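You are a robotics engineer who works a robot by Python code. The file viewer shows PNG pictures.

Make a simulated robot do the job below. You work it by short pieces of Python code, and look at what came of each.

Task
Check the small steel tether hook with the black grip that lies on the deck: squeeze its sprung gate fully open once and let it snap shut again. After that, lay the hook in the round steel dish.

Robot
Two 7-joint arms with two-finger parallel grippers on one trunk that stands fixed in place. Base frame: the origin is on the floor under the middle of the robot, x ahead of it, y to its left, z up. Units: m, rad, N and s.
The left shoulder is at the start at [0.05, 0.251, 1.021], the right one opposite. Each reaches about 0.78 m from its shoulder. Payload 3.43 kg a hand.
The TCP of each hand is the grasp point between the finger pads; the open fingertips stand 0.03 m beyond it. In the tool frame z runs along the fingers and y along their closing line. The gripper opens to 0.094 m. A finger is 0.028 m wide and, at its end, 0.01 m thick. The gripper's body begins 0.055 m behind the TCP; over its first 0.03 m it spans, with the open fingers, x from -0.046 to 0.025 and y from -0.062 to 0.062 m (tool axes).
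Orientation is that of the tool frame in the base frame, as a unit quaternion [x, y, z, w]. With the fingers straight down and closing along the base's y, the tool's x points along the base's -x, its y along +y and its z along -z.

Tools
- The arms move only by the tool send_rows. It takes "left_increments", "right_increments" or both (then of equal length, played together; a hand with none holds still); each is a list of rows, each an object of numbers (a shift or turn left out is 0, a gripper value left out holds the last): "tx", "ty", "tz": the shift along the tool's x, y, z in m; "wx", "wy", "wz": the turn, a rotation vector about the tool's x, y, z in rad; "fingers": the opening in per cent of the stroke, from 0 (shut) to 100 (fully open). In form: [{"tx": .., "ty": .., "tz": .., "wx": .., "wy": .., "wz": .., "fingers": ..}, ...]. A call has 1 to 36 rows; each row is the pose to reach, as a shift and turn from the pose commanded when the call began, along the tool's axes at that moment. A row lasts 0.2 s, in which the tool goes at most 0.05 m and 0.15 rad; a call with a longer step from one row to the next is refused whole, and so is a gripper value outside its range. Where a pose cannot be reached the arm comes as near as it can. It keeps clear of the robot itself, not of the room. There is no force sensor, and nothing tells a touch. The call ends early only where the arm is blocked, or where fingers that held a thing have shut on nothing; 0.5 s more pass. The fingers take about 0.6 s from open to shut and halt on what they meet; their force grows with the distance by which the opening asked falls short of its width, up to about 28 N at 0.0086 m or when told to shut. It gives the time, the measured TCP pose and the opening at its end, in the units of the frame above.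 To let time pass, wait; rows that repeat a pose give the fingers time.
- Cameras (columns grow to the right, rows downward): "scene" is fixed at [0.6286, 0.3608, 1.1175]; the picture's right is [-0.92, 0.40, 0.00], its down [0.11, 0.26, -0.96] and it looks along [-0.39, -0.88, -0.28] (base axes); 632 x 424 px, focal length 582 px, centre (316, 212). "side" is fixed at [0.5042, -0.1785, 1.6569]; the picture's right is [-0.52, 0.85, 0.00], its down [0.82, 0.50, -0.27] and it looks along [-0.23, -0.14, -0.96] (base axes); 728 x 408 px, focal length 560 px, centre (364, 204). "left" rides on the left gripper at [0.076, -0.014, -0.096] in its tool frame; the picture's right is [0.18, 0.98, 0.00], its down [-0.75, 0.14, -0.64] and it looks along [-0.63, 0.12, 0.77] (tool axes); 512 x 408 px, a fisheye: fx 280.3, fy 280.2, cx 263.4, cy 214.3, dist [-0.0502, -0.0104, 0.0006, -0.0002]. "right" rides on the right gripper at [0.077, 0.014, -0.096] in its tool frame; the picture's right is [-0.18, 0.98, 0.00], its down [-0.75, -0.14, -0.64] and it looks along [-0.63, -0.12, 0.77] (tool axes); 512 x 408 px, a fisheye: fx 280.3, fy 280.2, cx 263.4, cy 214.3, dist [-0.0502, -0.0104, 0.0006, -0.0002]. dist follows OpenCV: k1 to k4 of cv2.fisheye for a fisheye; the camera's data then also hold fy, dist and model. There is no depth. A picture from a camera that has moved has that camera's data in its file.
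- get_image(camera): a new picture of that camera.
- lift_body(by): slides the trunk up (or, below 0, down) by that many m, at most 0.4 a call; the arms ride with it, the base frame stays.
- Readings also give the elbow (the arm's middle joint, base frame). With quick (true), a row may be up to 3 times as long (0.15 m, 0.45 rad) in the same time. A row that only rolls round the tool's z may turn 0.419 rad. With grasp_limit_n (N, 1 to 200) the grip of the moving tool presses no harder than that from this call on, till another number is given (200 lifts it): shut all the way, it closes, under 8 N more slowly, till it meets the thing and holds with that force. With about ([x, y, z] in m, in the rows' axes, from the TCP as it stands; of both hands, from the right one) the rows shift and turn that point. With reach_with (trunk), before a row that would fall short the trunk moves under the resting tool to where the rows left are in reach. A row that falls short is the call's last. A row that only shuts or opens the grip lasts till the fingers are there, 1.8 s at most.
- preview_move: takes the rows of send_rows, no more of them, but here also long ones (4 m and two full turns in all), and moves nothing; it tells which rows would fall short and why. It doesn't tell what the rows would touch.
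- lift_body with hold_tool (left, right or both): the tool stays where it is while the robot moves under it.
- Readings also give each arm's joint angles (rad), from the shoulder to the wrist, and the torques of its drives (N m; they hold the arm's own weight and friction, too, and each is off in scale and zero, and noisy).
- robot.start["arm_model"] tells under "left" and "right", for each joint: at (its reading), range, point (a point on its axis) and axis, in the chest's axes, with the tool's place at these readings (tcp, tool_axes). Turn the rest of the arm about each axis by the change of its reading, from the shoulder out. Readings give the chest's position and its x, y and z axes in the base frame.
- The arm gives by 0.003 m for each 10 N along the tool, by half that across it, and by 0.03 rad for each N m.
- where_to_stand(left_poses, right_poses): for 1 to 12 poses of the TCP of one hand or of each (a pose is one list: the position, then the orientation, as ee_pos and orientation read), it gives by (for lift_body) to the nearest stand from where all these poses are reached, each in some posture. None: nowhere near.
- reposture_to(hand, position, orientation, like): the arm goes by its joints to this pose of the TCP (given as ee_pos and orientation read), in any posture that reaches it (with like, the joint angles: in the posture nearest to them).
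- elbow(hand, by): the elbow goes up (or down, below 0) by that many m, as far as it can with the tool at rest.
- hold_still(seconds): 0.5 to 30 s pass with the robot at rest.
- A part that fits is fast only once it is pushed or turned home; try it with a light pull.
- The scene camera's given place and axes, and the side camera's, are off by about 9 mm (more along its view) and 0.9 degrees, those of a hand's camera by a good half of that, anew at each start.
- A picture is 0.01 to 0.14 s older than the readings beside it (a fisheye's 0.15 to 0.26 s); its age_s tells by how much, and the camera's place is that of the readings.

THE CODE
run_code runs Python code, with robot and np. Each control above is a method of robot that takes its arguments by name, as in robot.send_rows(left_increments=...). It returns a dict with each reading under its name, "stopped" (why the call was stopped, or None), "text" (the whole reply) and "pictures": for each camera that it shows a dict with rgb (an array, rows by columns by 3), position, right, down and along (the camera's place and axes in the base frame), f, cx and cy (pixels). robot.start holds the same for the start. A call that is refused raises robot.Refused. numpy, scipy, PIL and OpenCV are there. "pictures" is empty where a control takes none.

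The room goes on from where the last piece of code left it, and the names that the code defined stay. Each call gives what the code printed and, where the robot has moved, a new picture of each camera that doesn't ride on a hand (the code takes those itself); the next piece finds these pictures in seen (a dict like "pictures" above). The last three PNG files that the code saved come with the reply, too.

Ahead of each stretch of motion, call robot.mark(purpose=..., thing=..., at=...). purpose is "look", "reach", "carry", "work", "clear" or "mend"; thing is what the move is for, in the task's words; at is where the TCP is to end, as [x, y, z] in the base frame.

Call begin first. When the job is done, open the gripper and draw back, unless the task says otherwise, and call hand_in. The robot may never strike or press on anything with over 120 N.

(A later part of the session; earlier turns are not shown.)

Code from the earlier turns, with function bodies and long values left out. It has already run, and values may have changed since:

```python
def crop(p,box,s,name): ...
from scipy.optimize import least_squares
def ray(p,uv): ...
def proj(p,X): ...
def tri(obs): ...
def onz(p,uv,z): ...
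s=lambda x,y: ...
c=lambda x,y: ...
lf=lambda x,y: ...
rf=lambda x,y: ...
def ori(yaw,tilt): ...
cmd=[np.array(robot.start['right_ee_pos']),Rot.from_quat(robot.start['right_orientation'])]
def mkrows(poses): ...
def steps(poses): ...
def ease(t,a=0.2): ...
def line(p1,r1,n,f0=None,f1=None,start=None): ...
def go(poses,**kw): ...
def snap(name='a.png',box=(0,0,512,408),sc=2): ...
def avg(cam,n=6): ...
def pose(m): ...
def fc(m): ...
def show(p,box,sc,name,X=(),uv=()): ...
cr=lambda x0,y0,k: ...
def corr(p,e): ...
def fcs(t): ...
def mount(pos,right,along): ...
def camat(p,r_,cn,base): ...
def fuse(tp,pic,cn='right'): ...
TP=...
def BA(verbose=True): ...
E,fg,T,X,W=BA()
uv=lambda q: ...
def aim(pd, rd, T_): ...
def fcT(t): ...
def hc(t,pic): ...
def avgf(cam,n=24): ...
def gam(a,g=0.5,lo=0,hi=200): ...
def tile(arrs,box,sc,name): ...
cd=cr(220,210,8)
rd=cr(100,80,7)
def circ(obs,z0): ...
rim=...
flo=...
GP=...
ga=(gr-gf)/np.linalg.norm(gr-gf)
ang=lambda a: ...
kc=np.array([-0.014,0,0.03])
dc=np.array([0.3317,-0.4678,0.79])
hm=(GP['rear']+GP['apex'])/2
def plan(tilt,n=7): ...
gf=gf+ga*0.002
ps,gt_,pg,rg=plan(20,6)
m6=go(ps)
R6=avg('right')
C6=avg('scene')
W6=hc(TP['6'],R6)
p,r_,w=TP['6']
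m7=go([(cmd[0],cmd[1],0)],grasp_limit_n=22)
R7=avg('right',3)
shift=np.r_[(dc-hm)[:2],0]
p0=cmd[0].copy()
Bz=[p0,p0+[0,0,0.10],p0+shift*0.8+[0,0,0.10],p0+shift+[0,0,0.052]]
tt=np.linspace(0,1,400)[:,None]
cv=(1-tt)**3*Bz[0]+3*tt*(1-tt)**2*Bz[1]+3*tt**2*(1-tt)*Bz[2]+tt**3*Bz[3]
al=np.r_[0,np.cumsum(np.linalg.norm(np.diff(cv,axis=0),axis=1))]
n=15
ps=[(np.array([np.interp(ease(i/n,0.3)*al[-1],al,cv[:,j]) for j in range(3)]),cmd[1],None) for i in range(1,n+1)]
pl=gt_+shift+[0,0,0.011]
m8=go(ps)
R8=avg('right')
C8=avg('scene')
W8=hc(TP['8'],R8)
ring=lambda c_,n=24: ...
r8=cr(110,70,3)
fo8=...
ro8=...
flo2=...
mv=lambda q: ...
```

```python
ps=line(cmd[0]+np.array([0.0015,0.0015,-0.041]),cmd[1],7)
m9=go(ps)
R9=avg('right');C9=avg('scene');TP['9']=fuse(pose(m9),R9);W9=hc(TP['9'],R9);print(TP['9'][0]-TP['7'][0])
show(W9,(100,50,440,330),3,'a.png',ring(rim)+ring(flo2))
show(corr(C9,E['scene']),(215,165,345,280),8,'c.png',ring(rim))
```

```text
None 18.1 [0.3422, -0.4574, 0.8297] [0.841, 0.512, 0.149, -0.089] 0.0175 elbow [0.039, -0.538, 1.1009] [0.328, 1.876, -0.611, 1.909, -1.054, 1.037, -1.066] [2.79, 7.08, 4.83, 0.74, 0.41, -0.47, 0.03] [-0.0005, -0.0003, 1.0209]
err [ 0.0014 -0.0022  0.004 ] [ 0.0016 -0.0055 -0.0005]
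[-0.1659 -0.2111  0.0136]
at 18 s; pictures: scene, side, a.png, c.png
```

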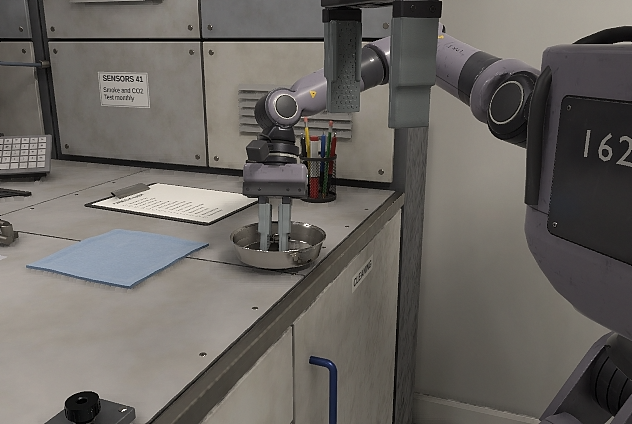

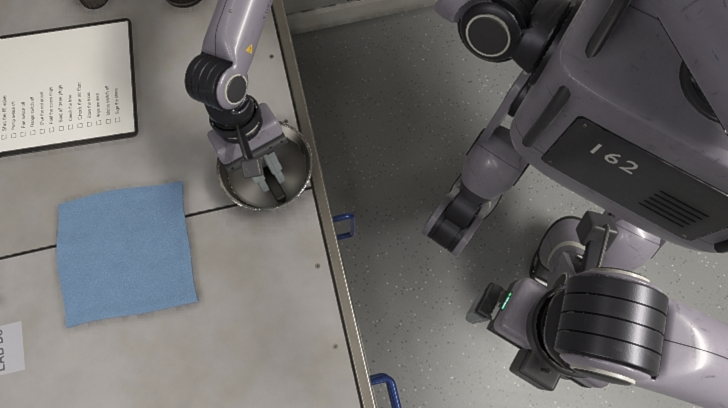

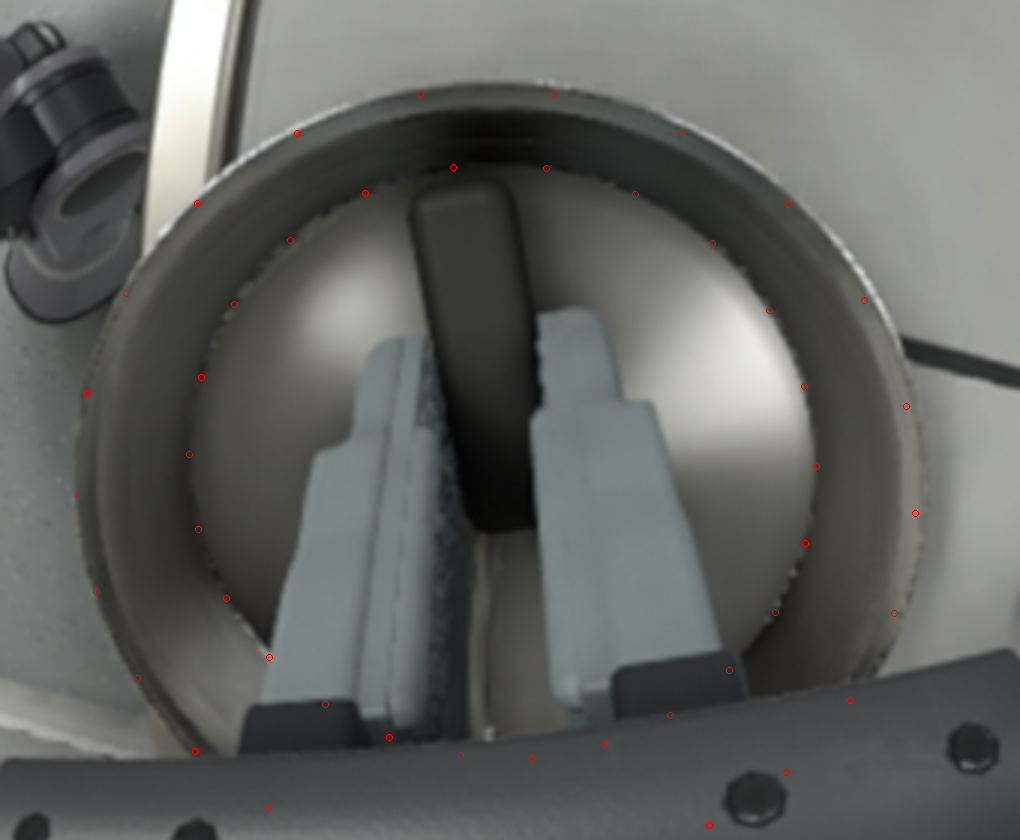

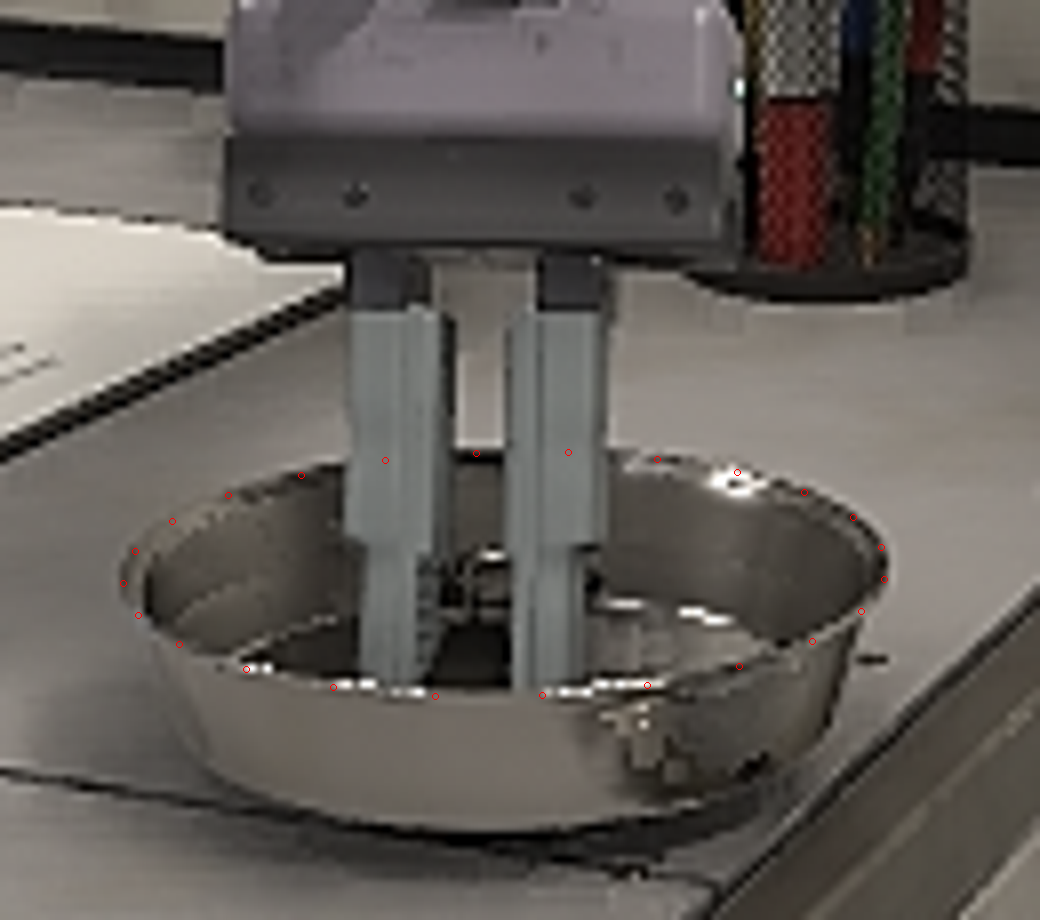

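```python
pe=cmd[0]+np.array([0,0,0.14])-ga*0.04
robot.mark(purpose='clear',thing='tether hook in the round steel dish',at=[float(x) for x in pe])
p0=cmd[0].copy();n=8
ps=[(p0,cmd[1],40)]+[(p0+np.array([0,0,0.14])*ease(i/n,0.35)-ga*0.04*ease(i/n,0.35)**3,cmd[1],[40,40,40,55,70,85,100,100][i-1]) for i in range(1,n+1)]
m10=go(ps,grasp_limit_n=200)
R10=avg('right');C10=avg('scene');S10=avg('side');TP['10']=fuse(pose(m10),R10);W10=hc(TP['10'],R10)
show(W10,(170,50,370,250),5,'a.png',ring(rim))
show(corr(C10,E['scene']),(215,195,345,280),8,'b.png')
show(dict(W['S'],rgb=S10['rgb']),(205,105,325,225),8,'c.png')
```

```text
None 20.7 [0.3228, -0.4896, 0.966] [0.842, 0.511, 0.149, -0.089] 0.0937 elbow [0.0041, -0.5205, 1.1401] [0.494, 2.047, -0.48, 1.77, -0.834, 1.4, -1.154] [3.21, 8.65, 6.68, -1.12, 0.28, -0.25, 0.07] [-0.0001, -0.0005, 1.0207]
err [0.0004 0.0011 0.0003] [ 0.0017 -0.005  -0.0032]
at 21 s; pictures: scene, side, a.png, b.png, c.png
```

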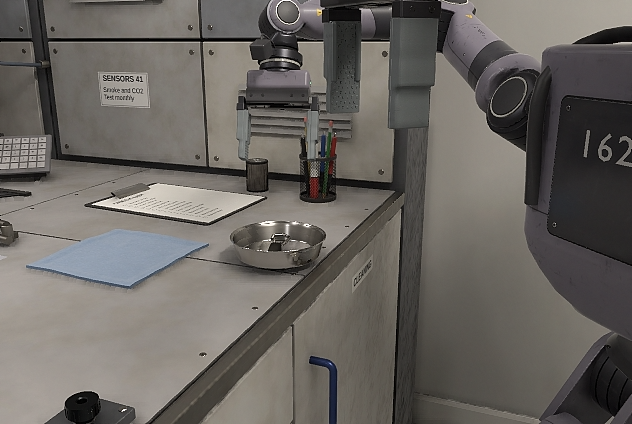

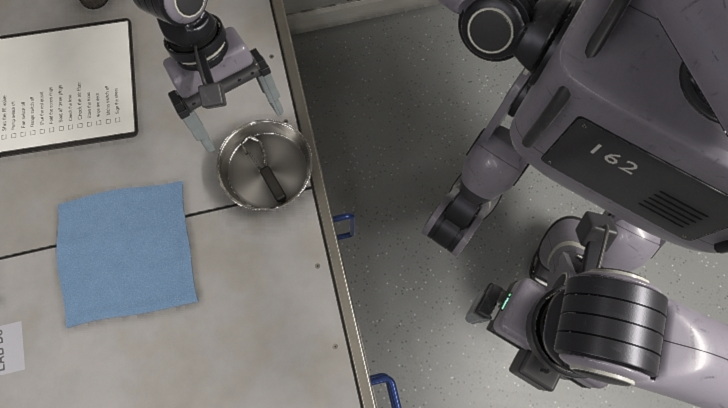

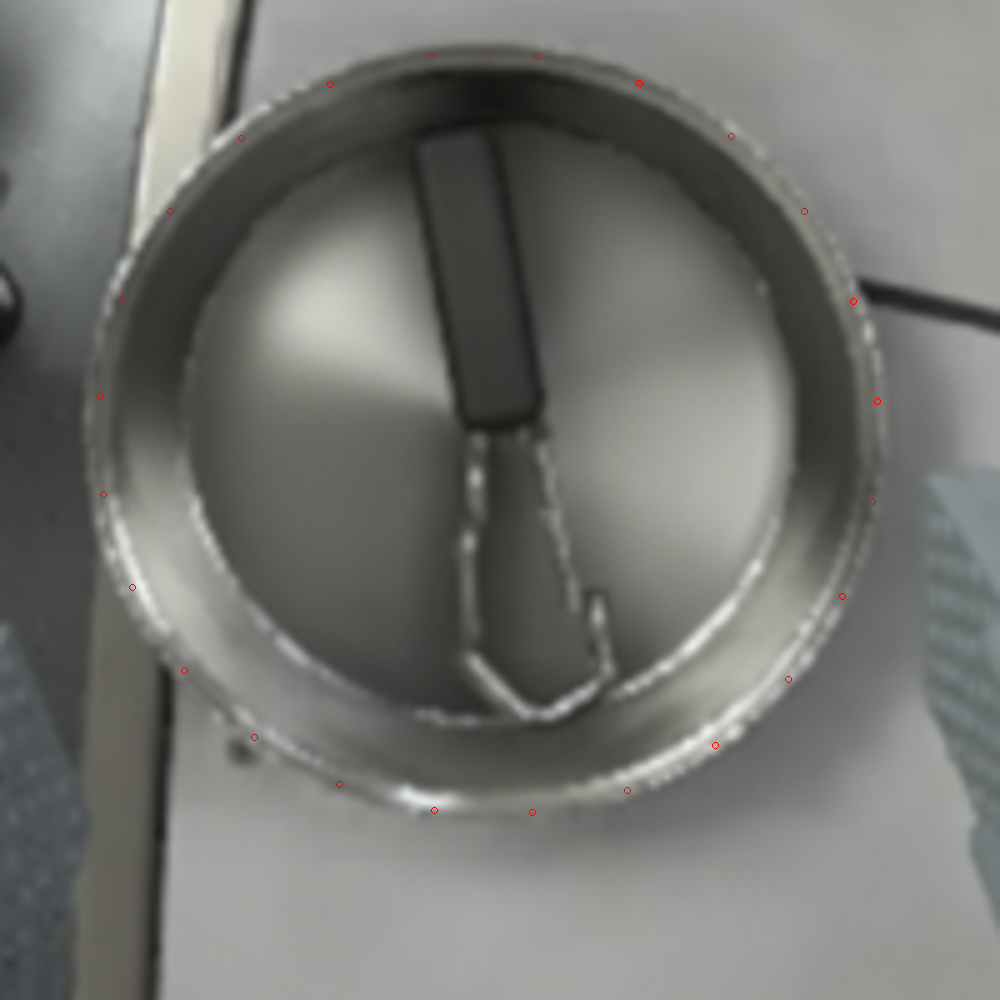

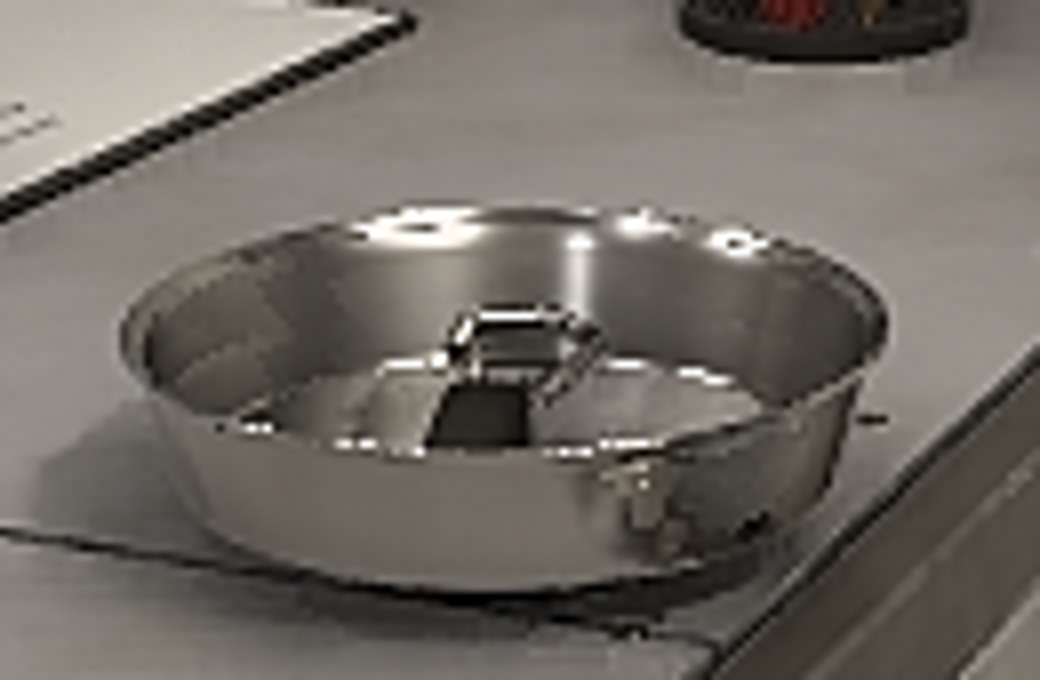

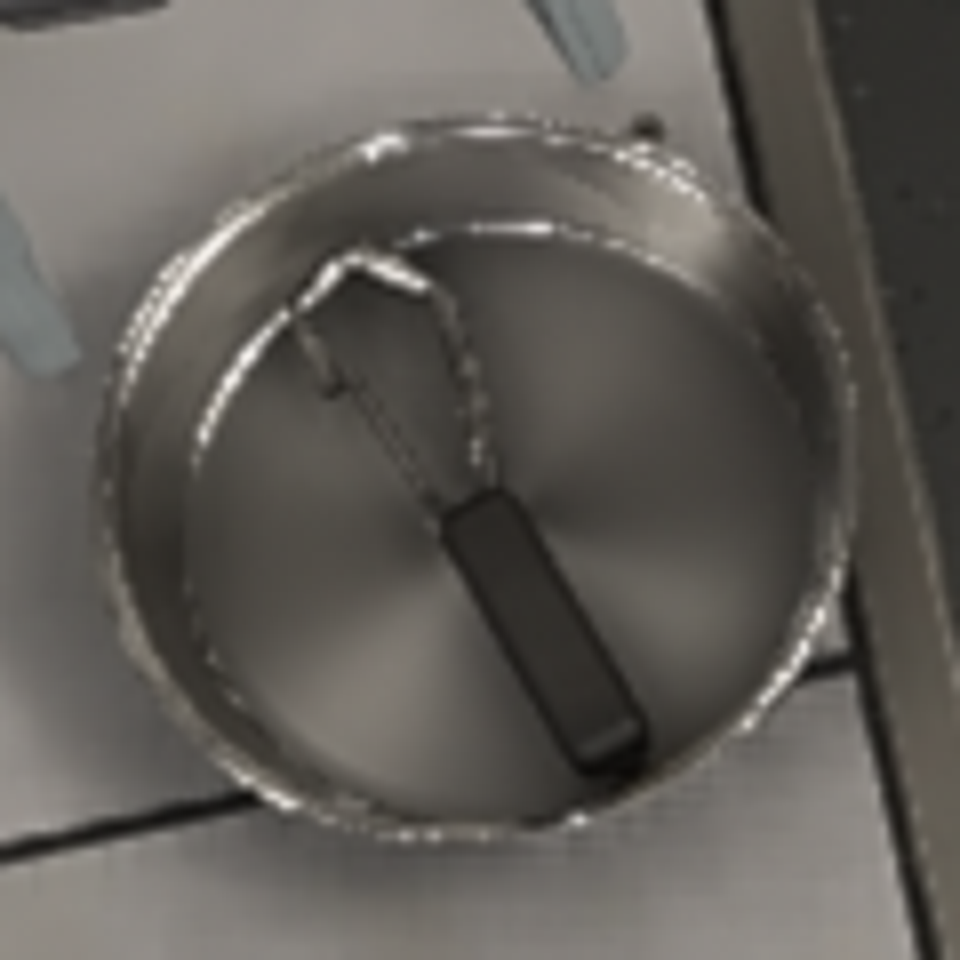

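Request:
hand_in()

```text
Handed in.
```

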